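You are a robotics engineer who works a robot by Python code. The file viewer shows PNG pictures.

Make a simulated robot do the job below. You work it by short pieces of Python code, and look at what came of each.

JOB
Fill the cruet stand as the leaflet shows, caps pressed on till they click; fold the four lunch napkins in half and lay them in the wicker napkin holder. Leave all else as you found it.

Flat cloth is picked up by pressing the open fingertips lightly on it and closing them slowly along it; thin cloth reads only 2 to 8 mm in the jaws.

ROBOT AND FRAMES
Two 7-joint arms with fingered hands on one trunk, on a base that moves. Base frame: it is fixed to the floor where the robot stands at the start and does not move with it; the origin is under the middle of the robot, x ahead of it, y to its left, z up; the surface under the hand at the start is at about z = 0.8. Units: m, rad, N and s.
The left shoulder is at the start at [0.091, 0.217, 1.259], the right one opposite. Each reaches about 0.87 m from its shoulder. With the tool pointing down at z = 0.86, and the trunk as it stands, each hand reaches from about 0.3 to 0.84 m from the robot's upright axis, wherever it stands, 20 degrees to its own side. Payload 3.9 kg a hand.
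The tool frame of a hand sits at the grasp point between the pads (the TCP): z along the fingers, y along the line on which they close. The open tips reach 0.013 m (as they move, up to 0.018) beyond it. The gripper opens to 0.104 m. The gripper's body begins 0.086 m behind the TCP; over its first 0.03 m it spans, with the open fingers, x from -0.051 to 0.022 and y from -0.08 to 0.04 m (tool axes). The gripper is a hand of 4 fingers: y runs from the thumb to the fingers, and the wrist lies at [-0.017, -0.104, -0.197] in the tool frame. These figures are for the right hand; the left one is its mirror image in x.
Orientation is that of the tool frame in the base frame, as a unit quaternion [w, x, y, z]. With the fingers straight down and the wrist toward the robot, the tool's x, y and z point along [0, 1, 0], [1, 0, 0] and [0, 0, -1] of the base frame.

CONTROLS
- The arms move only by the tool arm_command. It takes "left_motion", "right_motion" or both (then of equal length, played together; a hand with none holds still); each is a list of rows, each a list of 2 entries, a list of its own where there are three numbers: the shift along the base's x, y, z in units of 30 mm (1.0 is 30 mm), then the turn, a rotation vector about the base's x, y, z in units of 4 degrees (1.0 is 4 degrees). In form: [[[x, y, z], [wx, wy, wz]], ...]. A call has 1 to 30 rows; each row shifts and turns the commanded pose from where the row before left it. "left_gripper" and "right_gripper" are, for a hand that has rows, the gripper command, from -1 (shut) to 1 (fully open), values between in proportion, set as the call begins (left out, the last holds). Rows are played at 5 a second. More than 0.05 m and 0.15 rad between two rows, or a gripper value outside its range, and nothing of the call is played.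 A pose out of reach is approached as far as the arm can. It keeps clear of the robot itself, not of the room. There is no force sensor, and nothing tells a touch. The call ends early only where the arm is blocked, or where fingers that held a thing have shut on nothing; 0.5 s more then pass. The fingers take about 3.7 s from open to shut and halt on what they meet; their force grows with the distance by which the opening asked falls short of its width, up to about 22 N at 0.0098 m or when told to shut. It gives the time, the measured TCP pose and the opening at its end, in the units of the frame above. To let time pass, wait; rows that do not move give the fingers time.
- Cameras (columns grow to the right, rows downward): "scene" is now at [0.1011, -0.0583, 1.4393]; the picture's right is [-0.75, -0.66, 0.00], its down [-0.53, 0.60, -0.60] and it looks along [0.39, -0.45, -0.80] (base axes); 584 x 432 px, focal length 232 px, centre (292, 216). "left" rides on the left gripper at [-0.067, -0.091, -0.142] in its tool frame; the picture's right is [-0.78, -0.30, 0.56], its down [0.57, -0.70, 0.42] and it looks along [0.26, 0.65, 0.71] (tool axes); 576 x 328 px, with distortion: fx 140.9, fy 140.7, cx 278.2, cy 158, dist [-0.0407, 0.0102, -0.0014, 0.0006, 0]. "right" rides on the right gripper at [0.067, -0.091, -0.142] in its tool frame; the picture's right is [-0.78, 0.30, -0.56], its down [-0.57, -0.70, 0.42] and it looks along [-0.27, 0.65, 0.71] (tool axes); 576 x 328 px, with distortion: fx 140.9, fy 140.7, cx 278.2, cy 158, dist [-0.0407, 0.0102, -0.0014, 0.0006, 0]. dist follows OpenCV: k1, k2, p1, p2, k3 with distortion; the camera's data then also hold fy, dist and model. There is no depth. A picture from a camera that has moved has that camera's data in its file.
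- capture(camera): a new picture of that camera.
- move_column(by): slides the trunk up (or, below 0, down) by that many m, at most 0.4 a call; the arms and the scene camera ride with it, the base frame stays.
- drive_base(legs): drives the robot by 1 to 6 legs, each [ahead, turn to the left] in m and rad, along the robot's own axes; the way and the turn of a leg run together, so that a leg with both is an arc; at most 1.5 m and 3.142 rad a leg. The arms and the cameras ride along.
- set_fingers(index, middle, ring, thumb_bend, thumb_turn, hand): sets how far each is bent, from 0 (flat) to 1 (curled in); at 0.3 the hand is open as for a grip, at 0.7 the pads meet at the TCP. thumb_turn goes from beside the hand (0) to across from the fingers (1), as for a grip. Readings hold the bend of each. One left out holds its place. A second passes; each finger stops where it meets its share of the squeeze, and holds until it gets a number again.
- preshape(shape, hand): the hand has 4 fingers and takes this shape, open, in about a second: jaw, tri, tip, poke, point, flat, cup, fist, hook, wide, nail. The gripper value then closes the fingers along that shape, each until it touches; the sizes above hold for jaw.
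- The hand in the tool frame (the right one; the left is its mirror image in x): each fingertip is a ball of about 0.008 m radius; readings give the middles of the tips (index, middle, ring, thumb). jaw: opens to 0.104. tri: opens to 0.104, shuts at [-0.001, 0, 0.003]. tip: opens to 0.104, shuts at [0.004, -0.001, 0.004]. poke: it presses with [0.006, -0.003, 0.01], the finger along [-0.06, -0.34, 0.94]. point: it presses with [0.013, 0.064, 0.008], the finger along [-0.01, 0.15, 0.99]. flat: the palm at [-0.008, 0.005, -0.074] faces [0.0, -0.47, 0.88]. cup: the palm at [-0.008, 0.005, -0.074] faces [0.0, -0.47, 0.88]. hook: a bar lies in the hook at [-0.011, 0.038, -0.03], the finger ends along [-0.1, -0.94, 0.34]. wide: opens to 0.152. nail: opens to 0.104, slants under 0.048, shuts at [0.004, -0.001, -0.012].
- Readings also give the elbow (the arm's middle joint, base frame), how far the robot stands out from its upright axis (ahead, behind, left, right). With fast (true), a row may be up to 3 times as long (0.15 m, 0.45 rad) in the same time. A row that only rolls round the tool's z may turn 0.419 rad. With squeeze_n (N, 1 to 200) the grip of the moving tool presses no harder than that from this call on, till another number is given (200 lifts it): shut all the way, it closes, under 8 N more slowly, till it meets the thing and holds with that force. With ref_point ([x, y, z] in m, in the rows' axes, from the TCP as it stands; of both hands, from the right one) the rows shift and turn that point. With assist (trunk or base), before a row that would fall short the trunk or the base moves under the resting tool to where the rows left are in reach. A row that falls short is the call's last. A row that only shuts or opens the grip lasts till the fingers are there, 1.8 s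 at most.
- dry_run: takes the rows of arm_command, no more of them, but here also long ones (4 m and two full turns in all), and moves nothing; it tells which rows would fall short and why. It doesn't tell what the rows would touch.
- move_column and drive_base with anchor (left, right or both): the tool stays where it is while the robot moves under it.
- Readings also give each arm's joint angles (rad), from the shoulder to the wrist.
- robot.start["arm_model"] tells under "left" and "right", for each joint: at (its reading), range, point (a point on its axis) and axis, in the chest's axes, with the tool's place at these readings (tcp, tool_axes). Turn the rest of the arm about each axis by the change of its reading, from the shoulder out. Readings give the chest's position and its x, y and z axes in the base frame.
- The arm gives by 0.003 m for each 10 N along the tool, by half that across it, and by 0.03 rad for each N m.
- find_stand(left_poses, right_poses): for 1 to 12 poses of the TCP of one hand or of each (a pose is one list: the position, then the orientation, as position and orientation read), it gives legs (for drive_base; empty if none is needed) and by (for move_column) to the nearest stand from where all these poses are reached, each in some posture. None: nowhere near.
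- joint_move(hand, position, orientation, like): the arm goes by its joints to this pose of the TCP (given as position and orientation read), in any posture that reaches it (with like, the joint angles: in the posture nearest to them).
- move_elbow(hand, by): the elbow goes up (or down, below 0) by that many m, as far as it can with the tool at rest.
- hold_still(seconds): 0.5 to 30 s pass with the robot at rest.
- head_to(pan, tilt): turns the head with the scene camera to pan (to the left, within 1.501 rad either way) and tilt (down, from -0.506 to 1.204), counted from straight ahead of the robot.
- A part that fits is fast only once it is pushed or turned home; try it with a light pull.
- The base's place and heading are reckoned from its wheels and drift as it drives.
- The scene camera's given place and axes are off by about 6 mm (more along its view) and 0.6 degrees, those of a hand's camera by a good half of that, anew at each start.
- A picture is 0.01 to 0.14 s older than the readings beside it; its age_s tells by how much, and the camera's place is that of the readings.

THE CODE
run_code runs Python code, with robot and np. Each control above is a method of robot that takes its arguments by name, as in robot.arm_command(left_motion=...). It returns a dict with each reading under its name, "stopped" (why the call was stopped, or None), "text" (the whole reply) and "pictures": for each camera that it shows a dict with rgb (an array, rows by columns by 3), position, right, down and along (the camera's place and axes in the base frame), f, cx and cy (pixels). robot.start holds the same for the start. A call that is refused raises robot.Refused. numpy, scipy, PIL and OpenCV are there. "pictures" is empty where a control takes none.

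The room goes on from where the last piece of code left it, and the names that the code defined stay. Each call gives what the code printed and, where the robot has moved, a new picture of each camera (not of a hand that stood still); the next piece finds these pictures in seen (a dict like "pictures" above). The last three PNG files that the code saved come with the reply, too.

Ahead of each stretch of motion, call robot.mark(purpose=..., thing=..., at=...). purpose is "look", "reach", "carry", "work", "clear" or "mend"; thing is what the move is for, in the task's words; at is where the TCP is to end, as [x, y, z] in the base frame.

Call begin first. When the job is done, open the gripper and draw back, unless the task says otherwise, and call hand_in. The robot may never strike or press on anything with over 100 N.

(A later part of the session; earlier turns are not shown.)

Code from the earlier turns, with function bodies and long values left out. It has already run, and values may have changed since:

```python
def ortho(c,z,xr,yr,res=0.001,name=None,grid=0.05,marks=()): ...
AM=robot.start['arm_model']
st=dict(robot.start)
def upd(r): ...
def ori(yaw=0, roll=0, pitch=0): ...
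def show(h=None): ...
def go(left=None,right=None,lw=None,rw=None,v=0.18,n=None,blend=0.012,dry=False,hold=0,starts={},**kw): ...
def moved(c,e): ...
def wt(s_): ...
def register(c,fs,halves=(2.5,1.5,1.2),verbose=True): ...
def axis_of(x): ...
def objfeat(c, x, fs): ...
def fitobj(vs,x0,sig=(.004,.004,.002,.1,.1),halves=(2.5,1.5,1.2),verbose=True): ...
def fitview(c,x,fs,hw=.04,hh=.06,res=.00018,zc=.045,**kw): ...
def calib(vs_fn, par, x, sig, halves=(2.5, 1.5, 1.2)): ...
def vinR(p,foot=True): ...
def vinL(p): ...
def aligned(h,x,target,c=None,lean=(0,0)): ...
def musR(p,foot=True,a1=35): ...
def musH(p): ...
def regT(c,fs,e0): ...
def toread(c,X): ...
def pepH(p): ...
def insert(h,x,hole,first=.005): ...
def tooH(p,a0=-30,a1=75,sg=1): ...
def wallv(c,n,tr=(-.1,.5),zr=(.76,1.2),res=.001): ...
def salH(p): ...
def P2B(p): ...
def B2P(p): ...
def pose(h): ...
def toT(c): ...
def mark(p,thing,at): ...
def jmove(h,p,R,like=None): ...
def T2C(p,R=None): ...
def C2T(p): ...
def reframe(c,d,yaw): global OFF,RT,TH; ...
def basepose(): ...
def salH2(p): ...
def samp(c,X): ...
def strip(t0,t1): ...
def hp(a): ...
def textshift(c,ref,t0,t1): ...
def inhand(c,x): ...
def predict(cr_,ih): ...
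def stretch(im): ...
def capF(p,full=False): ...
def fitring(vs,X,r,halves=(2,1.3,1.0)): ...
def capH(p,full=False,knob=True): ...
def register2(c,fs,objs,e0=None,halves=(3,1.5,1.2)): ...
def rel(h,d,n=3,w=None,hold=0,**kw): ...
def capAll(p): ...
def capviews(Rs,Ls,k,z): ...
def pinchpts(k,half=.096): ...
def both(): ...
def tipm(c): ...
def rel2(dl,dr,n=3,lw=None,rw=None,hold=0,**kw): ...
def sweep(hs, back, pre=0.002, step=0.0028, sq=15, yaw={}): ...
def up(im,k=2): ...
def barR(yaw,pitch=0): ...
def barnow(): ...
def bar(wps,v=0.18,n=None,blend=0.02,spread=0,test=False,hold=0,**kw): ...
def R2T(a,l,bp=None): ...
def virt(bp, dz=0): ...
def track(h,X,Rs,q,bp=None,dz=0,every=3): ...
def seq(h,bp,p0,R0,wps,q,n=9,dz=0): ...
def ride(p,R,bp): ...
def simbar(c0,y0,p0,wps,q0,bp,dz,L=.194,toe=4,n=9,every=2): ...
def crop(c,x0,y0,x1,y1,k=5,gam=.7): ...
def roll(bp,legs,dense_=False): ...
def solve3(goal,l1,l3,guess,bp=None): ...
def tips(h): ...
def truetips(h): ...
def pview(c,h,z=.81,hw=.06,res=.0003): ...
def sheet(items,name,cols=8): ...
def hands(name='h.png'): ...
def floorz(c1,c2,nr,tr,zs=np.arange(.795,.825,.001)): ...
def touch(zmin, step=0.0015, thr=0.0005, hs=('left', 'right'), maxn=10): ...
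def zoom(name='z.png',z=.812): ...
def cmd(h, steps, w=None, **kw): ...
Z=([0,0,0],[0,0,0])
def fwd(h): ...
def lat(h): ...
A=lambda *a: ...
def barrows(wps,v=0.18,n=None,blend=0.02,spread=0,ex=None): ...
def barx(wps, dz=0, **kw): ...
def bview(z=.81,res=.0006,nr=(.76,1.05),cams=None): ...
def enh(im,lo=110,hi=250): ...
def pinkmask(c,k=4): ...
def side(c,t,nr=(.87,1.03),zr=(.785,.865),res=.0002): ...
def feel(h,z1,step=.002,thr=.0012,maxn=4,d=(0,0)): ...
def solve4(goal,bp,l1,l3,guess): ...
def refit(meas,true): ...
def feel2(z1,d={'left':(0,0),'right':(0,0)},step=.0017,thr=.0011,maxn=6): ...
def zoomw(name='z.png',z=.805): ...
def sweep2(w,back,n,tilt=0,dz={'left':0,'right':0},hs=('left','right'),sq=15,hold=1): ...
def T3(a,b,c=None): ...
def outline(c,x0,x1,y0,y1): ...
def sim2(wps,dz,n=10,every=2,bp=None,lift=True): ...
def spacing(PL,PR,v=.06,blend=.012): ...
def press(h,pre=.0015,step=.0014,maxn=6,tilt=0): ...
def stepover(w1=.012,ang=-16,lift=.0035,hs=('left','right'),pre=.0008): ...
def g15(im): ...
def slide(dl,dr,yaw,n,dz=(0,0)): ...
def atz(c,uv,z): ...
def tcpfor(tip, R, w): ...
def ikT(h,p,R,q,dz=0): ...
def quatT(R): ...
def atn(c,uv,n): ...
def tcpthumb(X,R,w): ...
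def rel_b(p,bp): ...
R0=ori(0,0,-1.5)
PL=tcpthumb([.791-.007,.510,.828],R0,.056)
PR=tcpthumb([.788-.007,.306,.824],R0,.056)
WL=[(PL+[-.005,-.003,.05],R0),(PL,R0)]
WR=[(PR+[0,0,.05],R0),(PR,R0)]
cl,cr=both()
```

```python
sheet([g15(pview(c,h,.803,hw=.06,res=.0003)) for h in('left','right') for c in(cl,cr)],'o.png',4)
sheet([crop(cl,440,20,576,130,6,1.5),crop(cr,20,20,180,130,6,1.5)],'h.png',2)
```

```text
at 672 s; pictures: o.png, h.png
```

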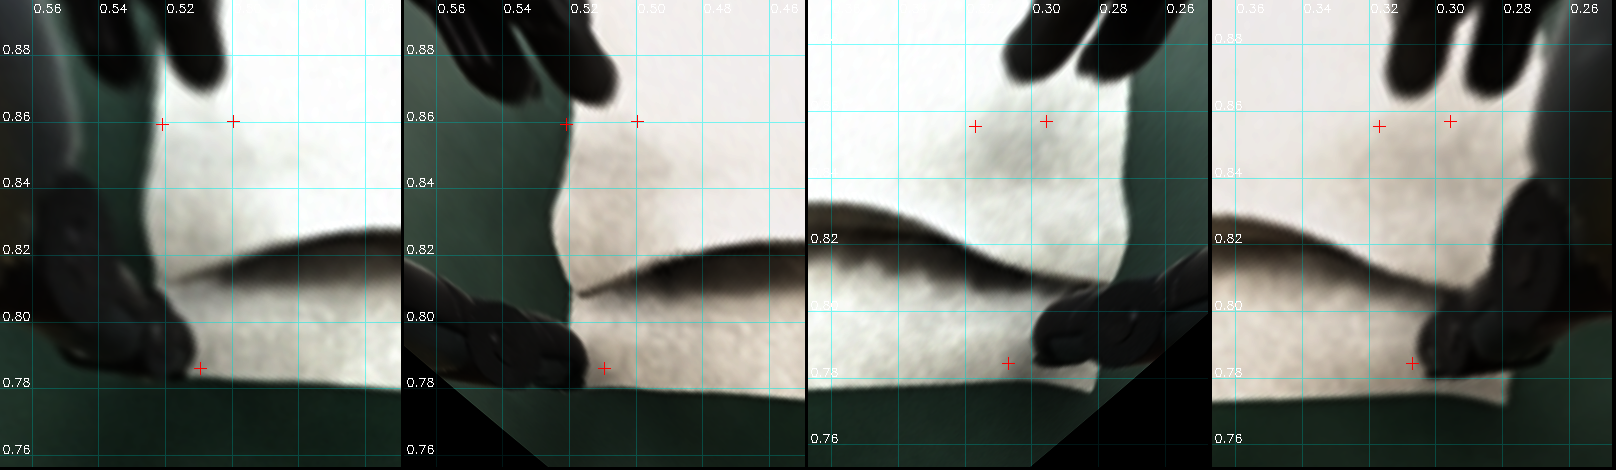

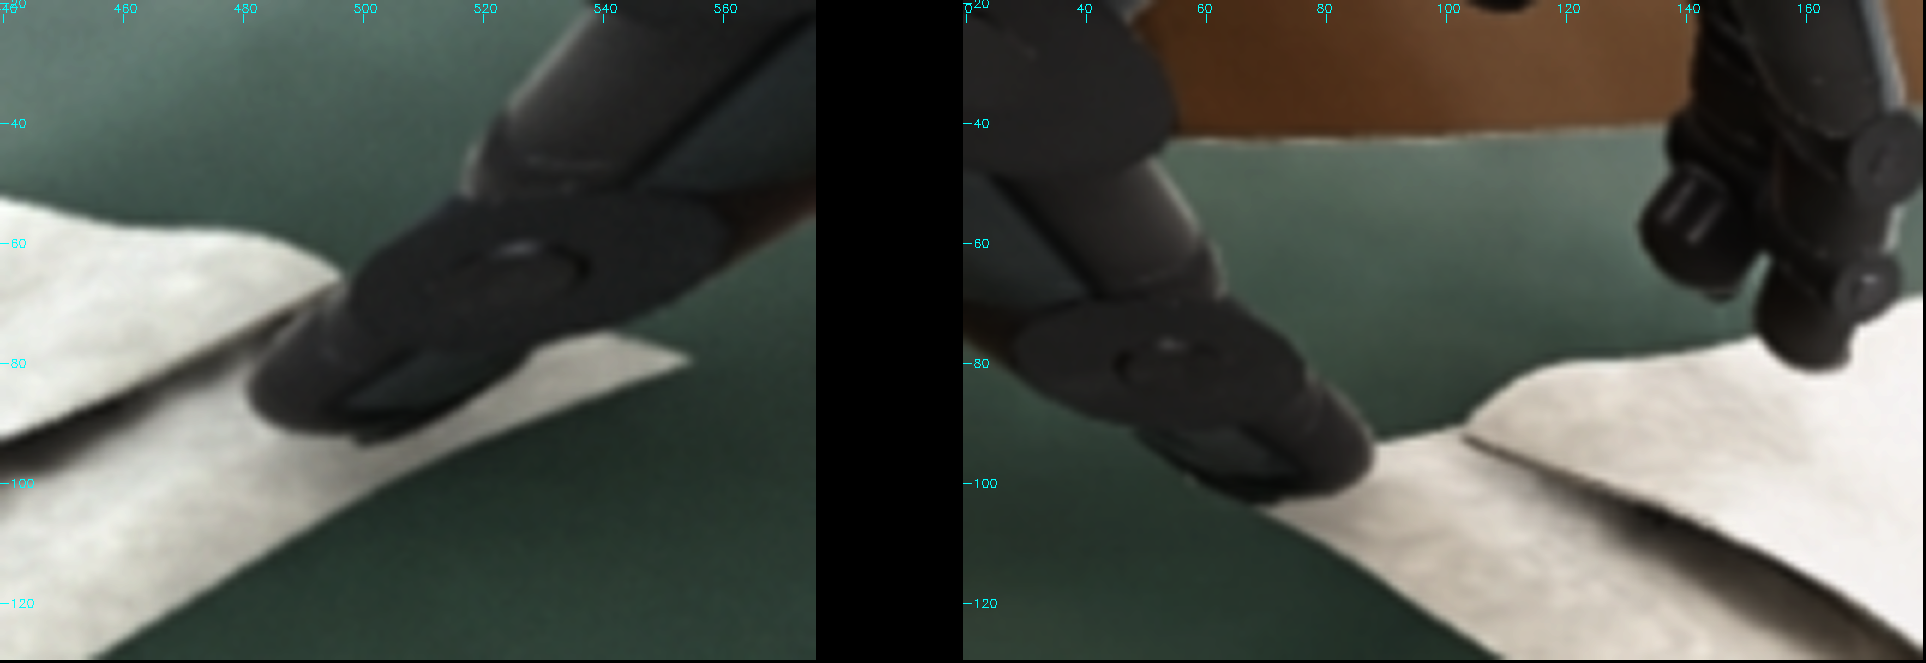

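```python
mark('work','white napkin',[.84,.40,.812])
print(feel2({'left':.8170,'right':.8125},d={'left':(.007,-.008),'right':(.006,-.005)}))
cl,cr=both(); show()
sheet([crop(cl,360,20,576,130,4,1.5),crop(cr,20,20,236,130,4,1.5)],'h.png',2)
for h in('left','right'): print(truetips(h).round(4).tolist(),st[h+'_fingertips'])
```

```text
start {'left': np.float64(0.8177), 'right': np.float64(0.813)}
 left 0.8159 held 0.0002 right 0.8118 held 0.0008
 left 0.8157 held 0.0018 right 0.8116 held 0.0023
{'left': np.float64(0.0018), 'right': np.float64(0.0023)}
left t 673.9 pos [0.8233 0.5018 0.8157] rot [-0.2 -1.6  0. ] w 0.0548 q [0.89, 0.52, -1.4, 1.11, 0.46, -0.61, 1.15]
right t 673.9 pos [0.8192 0.3011 0.8116] rot [ 0.1 -1.5 -0. ] w 0.0548 q [0.68, 0.5, -1.18, 1.27, 0.16, -0.98, 1.45]
[[0.8669, 0.4918, 0.8125], [0.8661, 0.5133, 0.8132], [0.7928, 0.5019, 0.8115]] [[-0.01, 0.0365, 0.0043], [0.0115, 0.0357, 0.0035], [0.0302, -0.0068, -0.0542], [0.0001, -0.0376, 0.0031]]
[[0.8613, 0.3111, 0.809], [0.8629, 0.2899, 0.8083], [0.7896, 0.3018, 0.8081]] [[0.01, 0.035, 0.0035], [-0.0112, 0.0366, 0.0042], [-0.0303, -0.0069, -0.0543], [0.0007, -0.0366, 0.0026]]
at 674 s; pictures: scene, right, left, h.png
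```

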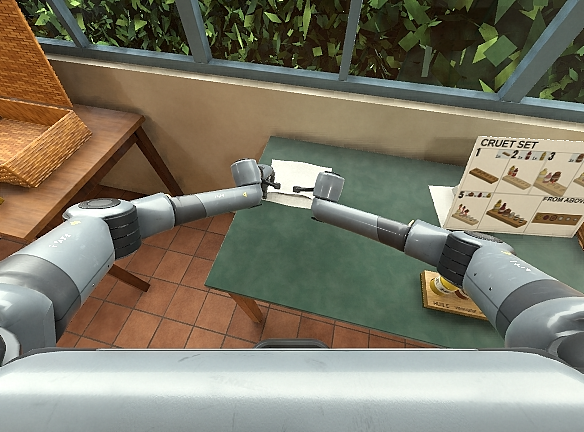

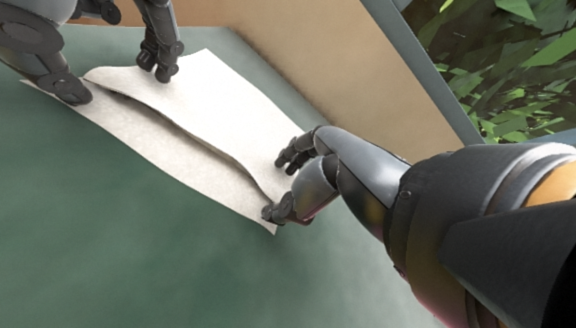

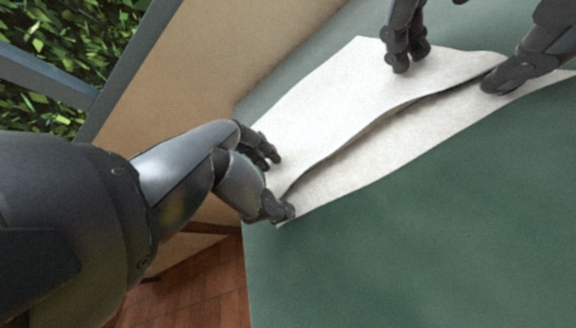

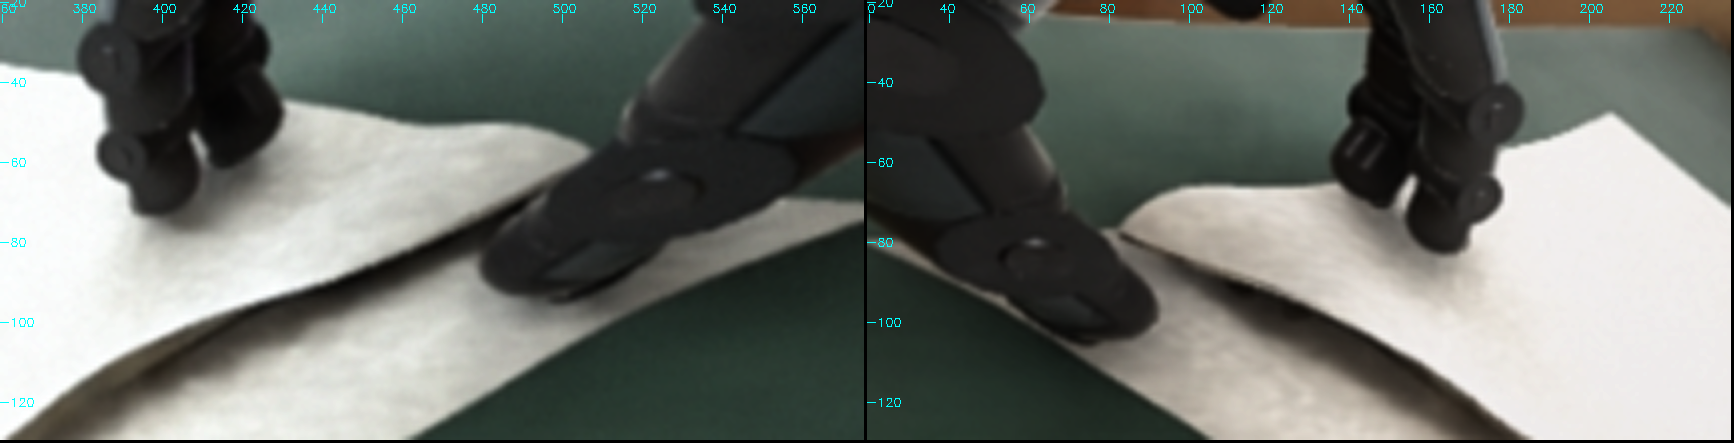

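```python
a={}
for h,dz in(('left',-.0006),('right',-.0003)): a.update(cmd(h,[([0,0,dz],lat(h)*2.3),Z]))
upd(robot.arm_command(**a))
for h in('left','right'): print(truetips(h).round(4).tolist())
a={}
for h in('left','right'): a.update(cmd(h,[(fwd(h)*.0215/8+[0,0,-.0012/8],[0,0,0])]*8+[Z],.098))
upd(robot.arm_command(**a)); show()
for h in('left','right'): print(truetips(h).round(4).tolist())
cl,cr=both(); hands('h.png')
sheet([g15(ortho(c,.803,(.72,1.06),(.24,.57),.0005,grid=.02)) for c in (cl,cr)],'o.png',2)
```

```text
[[0.8665, 0.4916, 0.811], [0.8657, 0.5131, 0.8118], [0.7924, 0.5017, 0.8128]]
[[0.8611, 0.3111, 0.8072], [0.8627, 0.2899, 0.8065], [0.7895, 0.302, 0.8087]]
left t 677.0 pos [0.8453 0.5016 0.8154] rot [-0.1  0.3 -0. ] w 0.0984 q [0.96, 0.43, -1.42, 0.94, 0.64, -0.58, 1.01]
right t 677.0 pos [0.8414 0.3014 0.8113] rot [-0.   0.2 -0.1] w 0.0932 q [0.73, 0.46, -1.17, 1.15, 0.25, -0.94, 1.38]
[[0.9094, 0.4895, 0.811], [0.9076, 0.5129, 0.8109], [0.7948, 0.5022, 0.8139]]
[[0.9053, 0.3129, 0.8081], [0.9024, 0.291, 0.8072], [0.7912, 0.3012, 0.8092]]
at 677 s; pictures: scene, right, left, h.png, o.png
```

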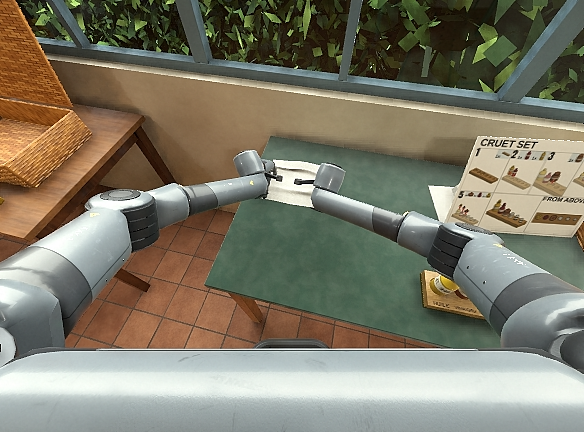

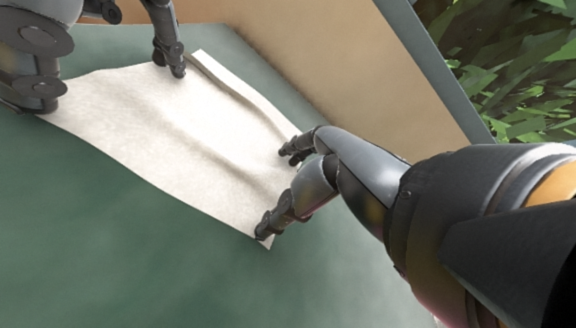

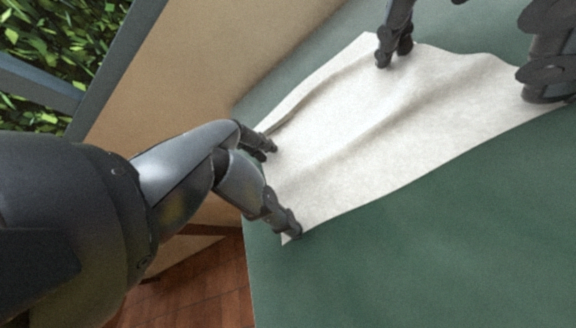

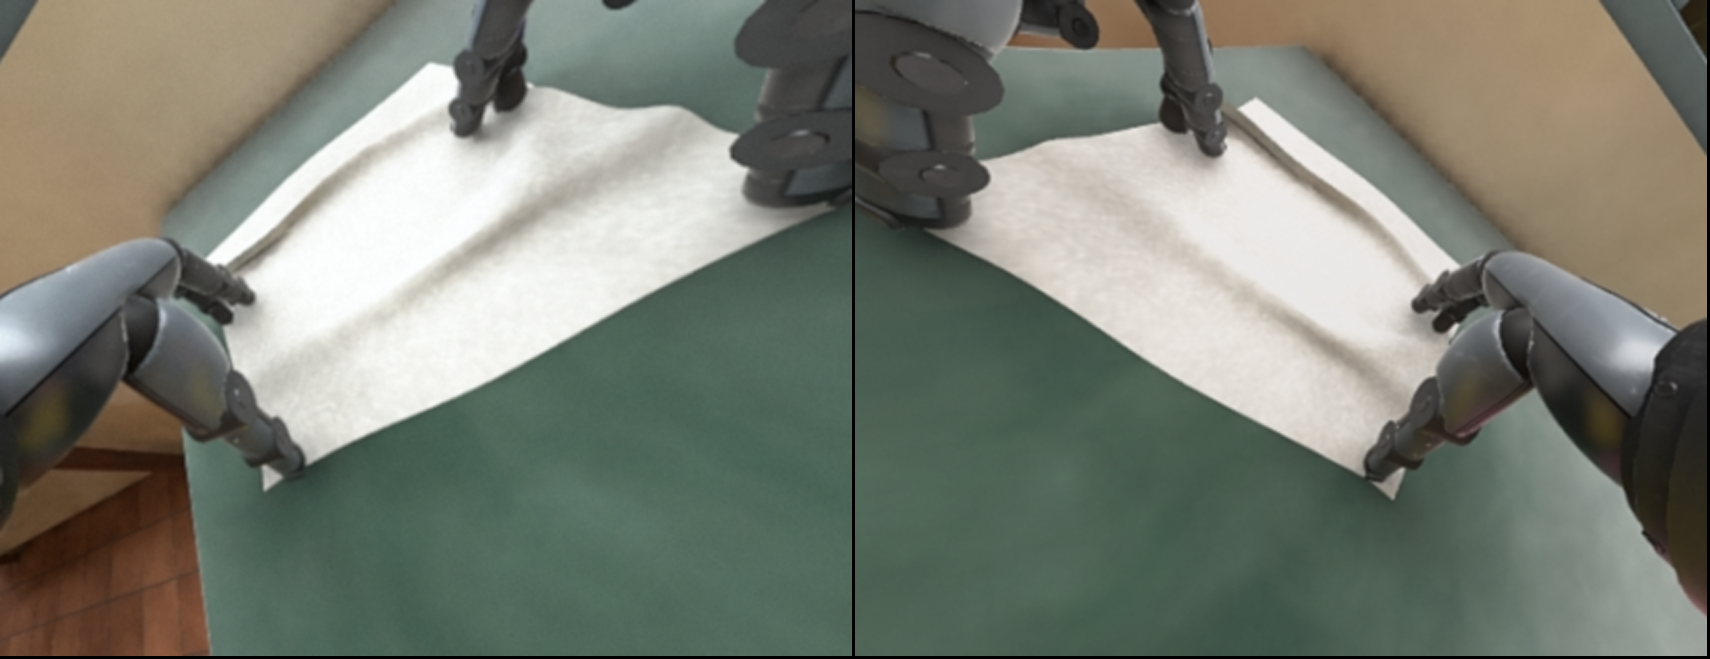

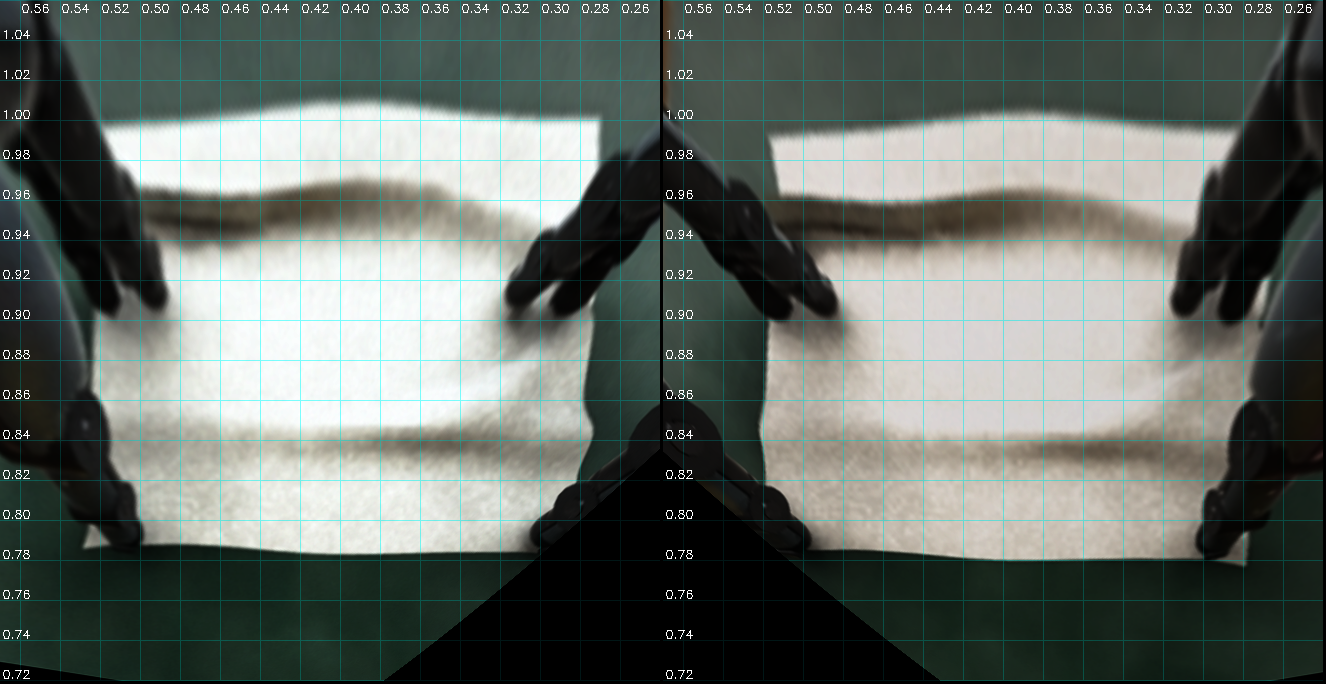

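```python
R8=ori(0,0,8)
TL=tcpfor([.826,.501,.8125+.003],R8,.09); TR=tcpfor([.821,.302,.8080+.003],R8,.09); print(TL,TR)
mark('reach','white napkin',(TL+TR)/2)
pl,pr=pose('left')[0],pose('right')[0]
go(left=[(pl+[-.003,0,.016],ori(0,0,2)),(TL+[.004,0,.012],R8),(TL,R8)],right=[(pr+[-.003,0,.016],ori(0,0,2)),(TR+[.004,0,.012],R8),(TR,R8)],lw=.09,rw=.09,v=.08,blend=.008,hold=1)
for h in('left','right'): print(truetips(h).round(4).tolist())
cl,cr=both(); hands('h.png')
sheet([g15(ortho(c,.803,(.72,1.06),(.24,.57),.0005,grid=.02,marks=[*truetips('left'),*truetips('right')])) for c in (cl,cr)],'o.png',2)
```

```text
[0.76756762 0.501      0.82676766] [0.76256762 0.302      0.82226766]
left t 679.1 pos [0.7675 0.5013 0.824 ] rot [ 0.1  8.6 -0. ] w 0.0896 q [0.92, 0.66, -1.45, 1.36, 0.67, -0.78, 1.08]
right t 679.1 pos [0.7619 0.3018 0.8194] rot [ 0.2  8.5 -0. ] w 0.0912 q [0.64, 0.56, -1.15, 1.48, 0.34, -1.15, 1.37]
[[0.8263, 0.4893, 0.8123], [0.8266, 0.5125, 0.8118], [0.7204, 0.5012, 0.83]]
[[0.8215, 0.3132, 0.8078], [0.8198, 0.2907, 0.8069], [0.7154, 0.3017, 0.8244]]
at 679 s; pictures: scene, right, left, h.png, o.png
```

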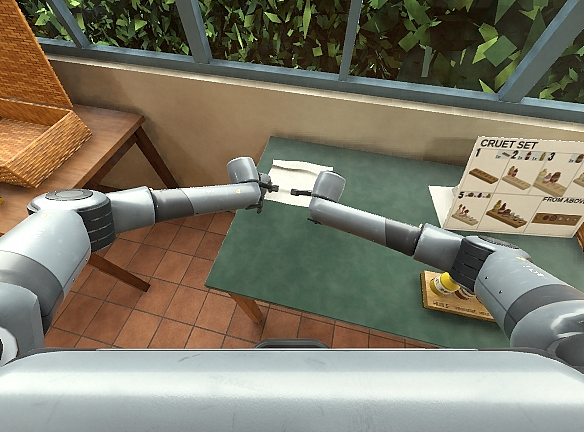

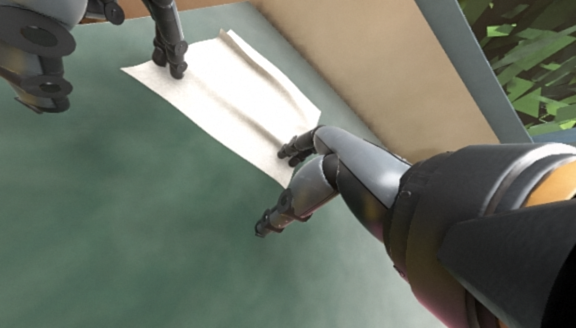

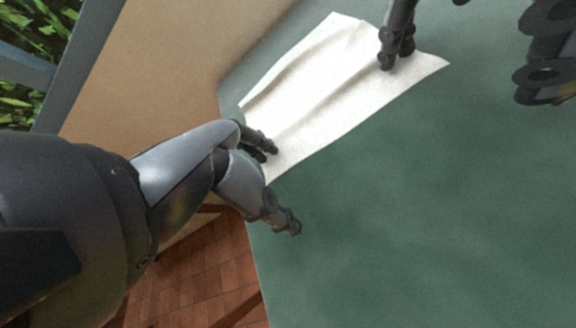

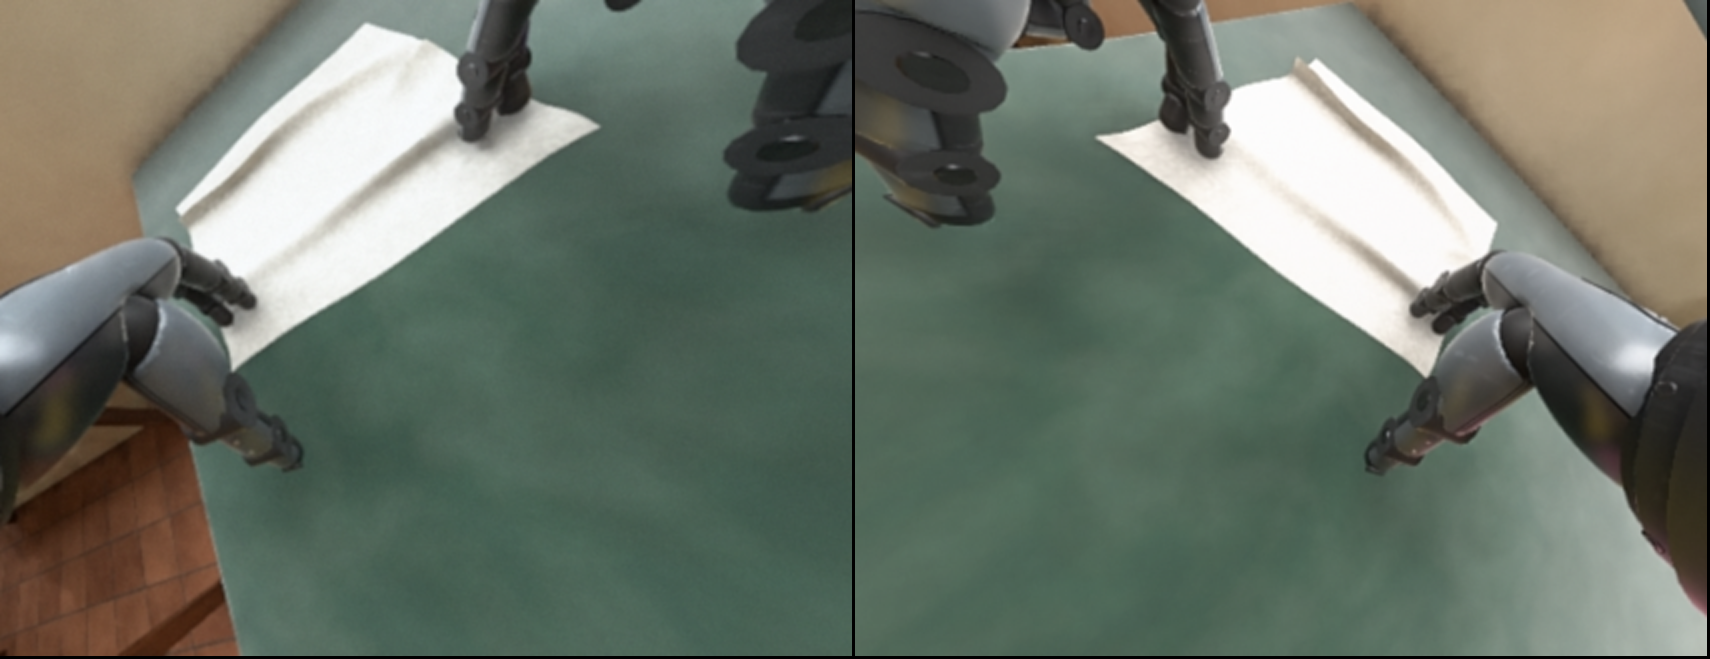

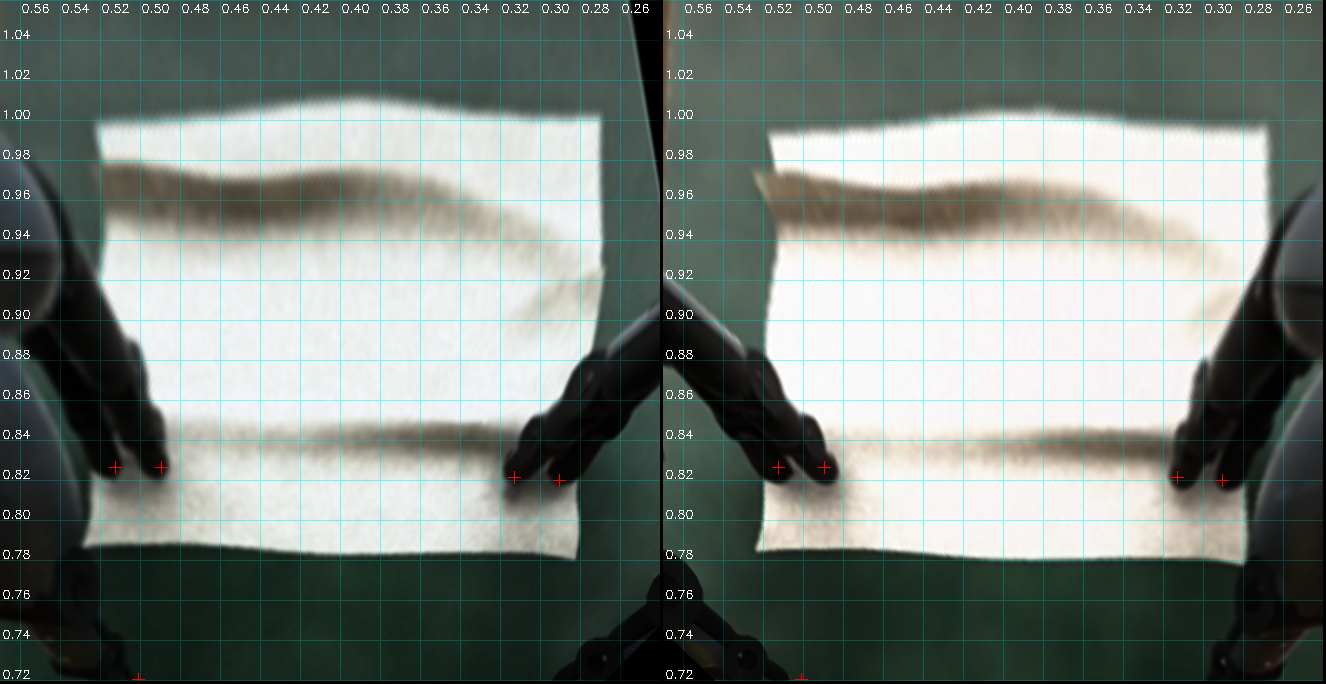

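```python
mark('carry','white napkin',[.68,.40,.82])
a={}
for h,dz in(('left',-.0024),('right',-.002)): a.update(cmd(h,[([0,0,dz],[0,0,0]),Z]))
upd(robot.arm_command(**a))
for h in('left','right'): print(pose(h)[0].round(4),truetips(h).round(4).tolist())
slide((-.08,-.002),(-.08,-.002),0,8)
for h in('left','right'): print(truetips(h).round(4).tolist())
cl,cr=both(); hands('h.png')
sheet([g15(ortho(c,.803,(.66,1.02),(.24,.57),.0005,grid=.02,marks=[*truetips('left'),*truetips('right')])) for c in (cl,cr)],'o.png',2)
```

```text
[0.7681 0.5012 0.8237] [[0.827, 0.4892, 0.8124], [0.8272, 0.5124, 0.8119], [0.7209, 0.5012, 0.8293]]
[0.7616 0.3018 0.8182] [[0.8212, 0.3131, 0.8067], [0.8214, 0.291, 0.8073], [0.7151, 0.3016, 0.8231]]
left t 682.0 pos [0.6886 0.4993 0.8238] rot [ 0.2  7.9 -0.1] w 0.09 q [0.8, 0.84, -1.45, 1.69, 0.45, -0.86, 1.26]
right t 682.0 pos [0.6832 0.2999 0.8192] rot [0.3 8.2 0.1] w 0.0908 q [0.51, 0.64, -1.19, 1.74, 0.2, -1.26, 1.49]
[[0.7476, 0.4872, 0.8127], [0.7478, 0.5104, 0.8122], [0.6414, 0.4992, 0.8292]]
[[0.7428, 0.3113, 0.8079], [0.7412, 0.2884, 0.8072], [0.6366, 0.2996, 0.8239]]
at 682 s; pictures: scene, right, left, h.png, o.png
```

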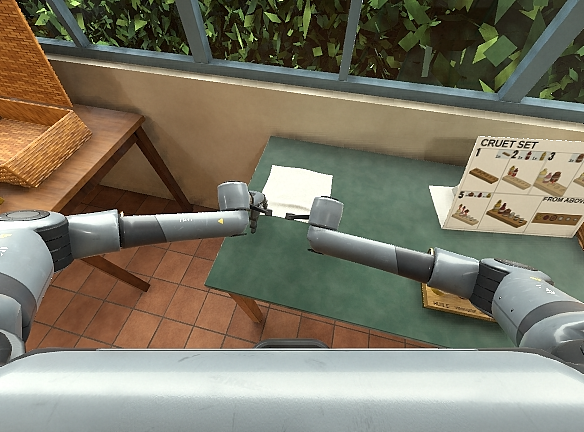

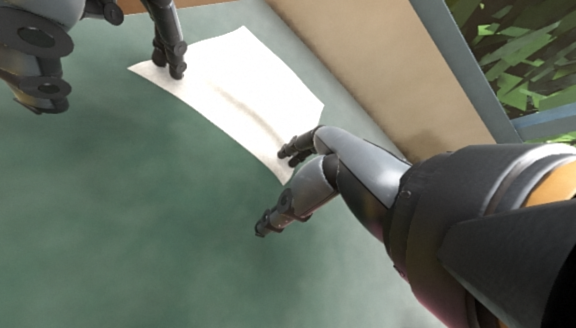

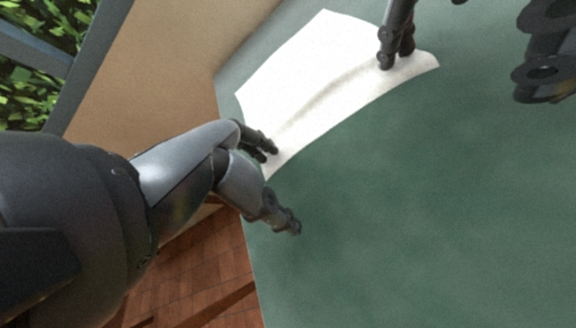

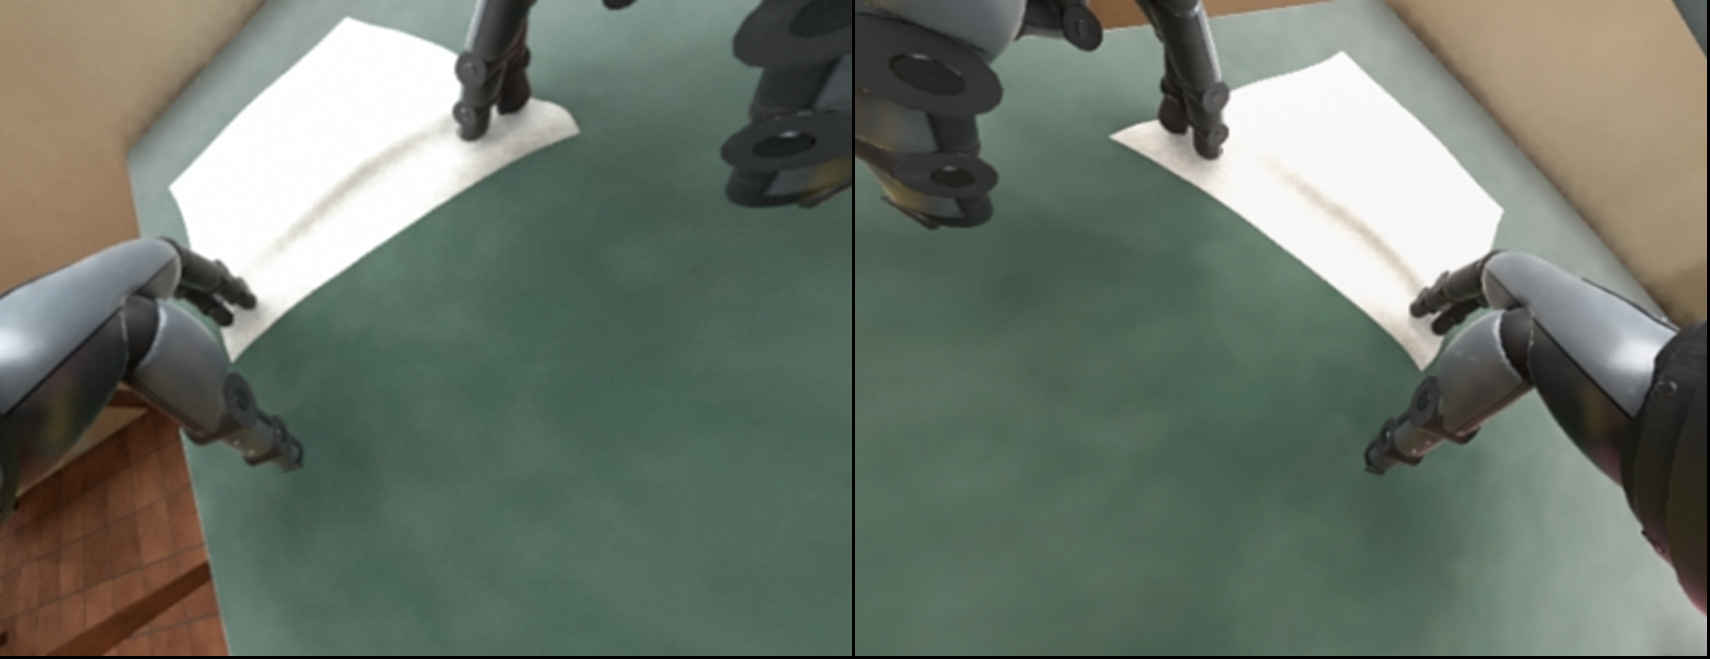

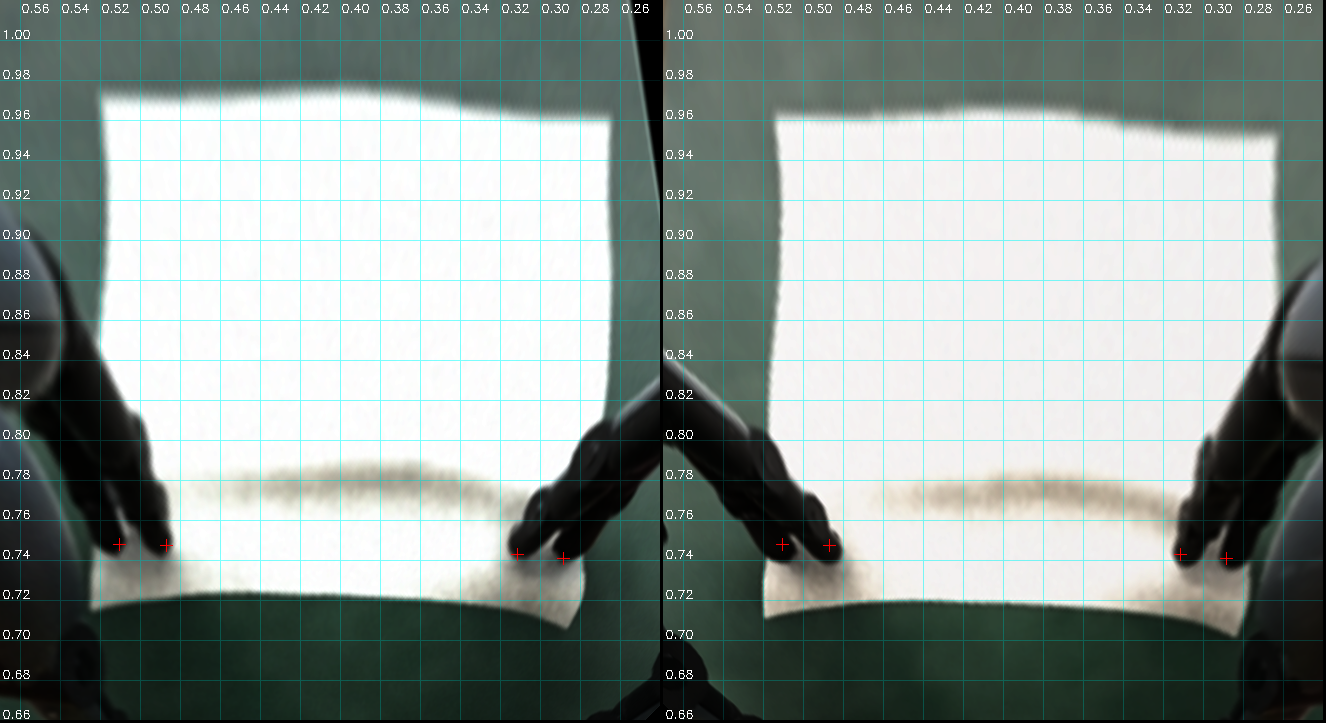

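```python
mark('carry','white napkin',[.565,.40,.82])
slide((-.12,-.003),(-.12,-.003),0,10,dz=(-.0003,-.0003))
for h in('left','right'): print(truetips(h).round(4).tolist())
cl,cr=both(); hands('h.png')
sheet([g15(ortho(c,.803,(.54,.90),(.24,.57),.0005,grid=.02,marks=[*truetips('left'),*truetips('right')])) for c in (cl,cr)],'o.png',2)
```

```text
left t 684.7 pos [0.5692 0.4966 0.8236] rot [ 0.3  7.9 -0.1] w 0.0896 q [0.59, 1.04, -1.48, 2.04, 0.16, -0.96, 1.43]
right t 684.7 pos [0.5637 0.2971 0.8191] rot [ 0.2  8.1 -0.1] w 0.0908 q [0.33, 0.7, -1.32, 2.0, -0.03, -1.41, 1.65]
[[0.6281, 0.4846, 0.8125], [0.6284, 0.5078, 0.8121], [0.522, 0.4966, 0.829]]
[[0.6233, 0.3083, 0.8079], [0.6217, 0.2854, 0.8072], [0.5171, 0.297, 0.8237]]
at 685 s; pictures: scene, right, left, h.png, o.png
```

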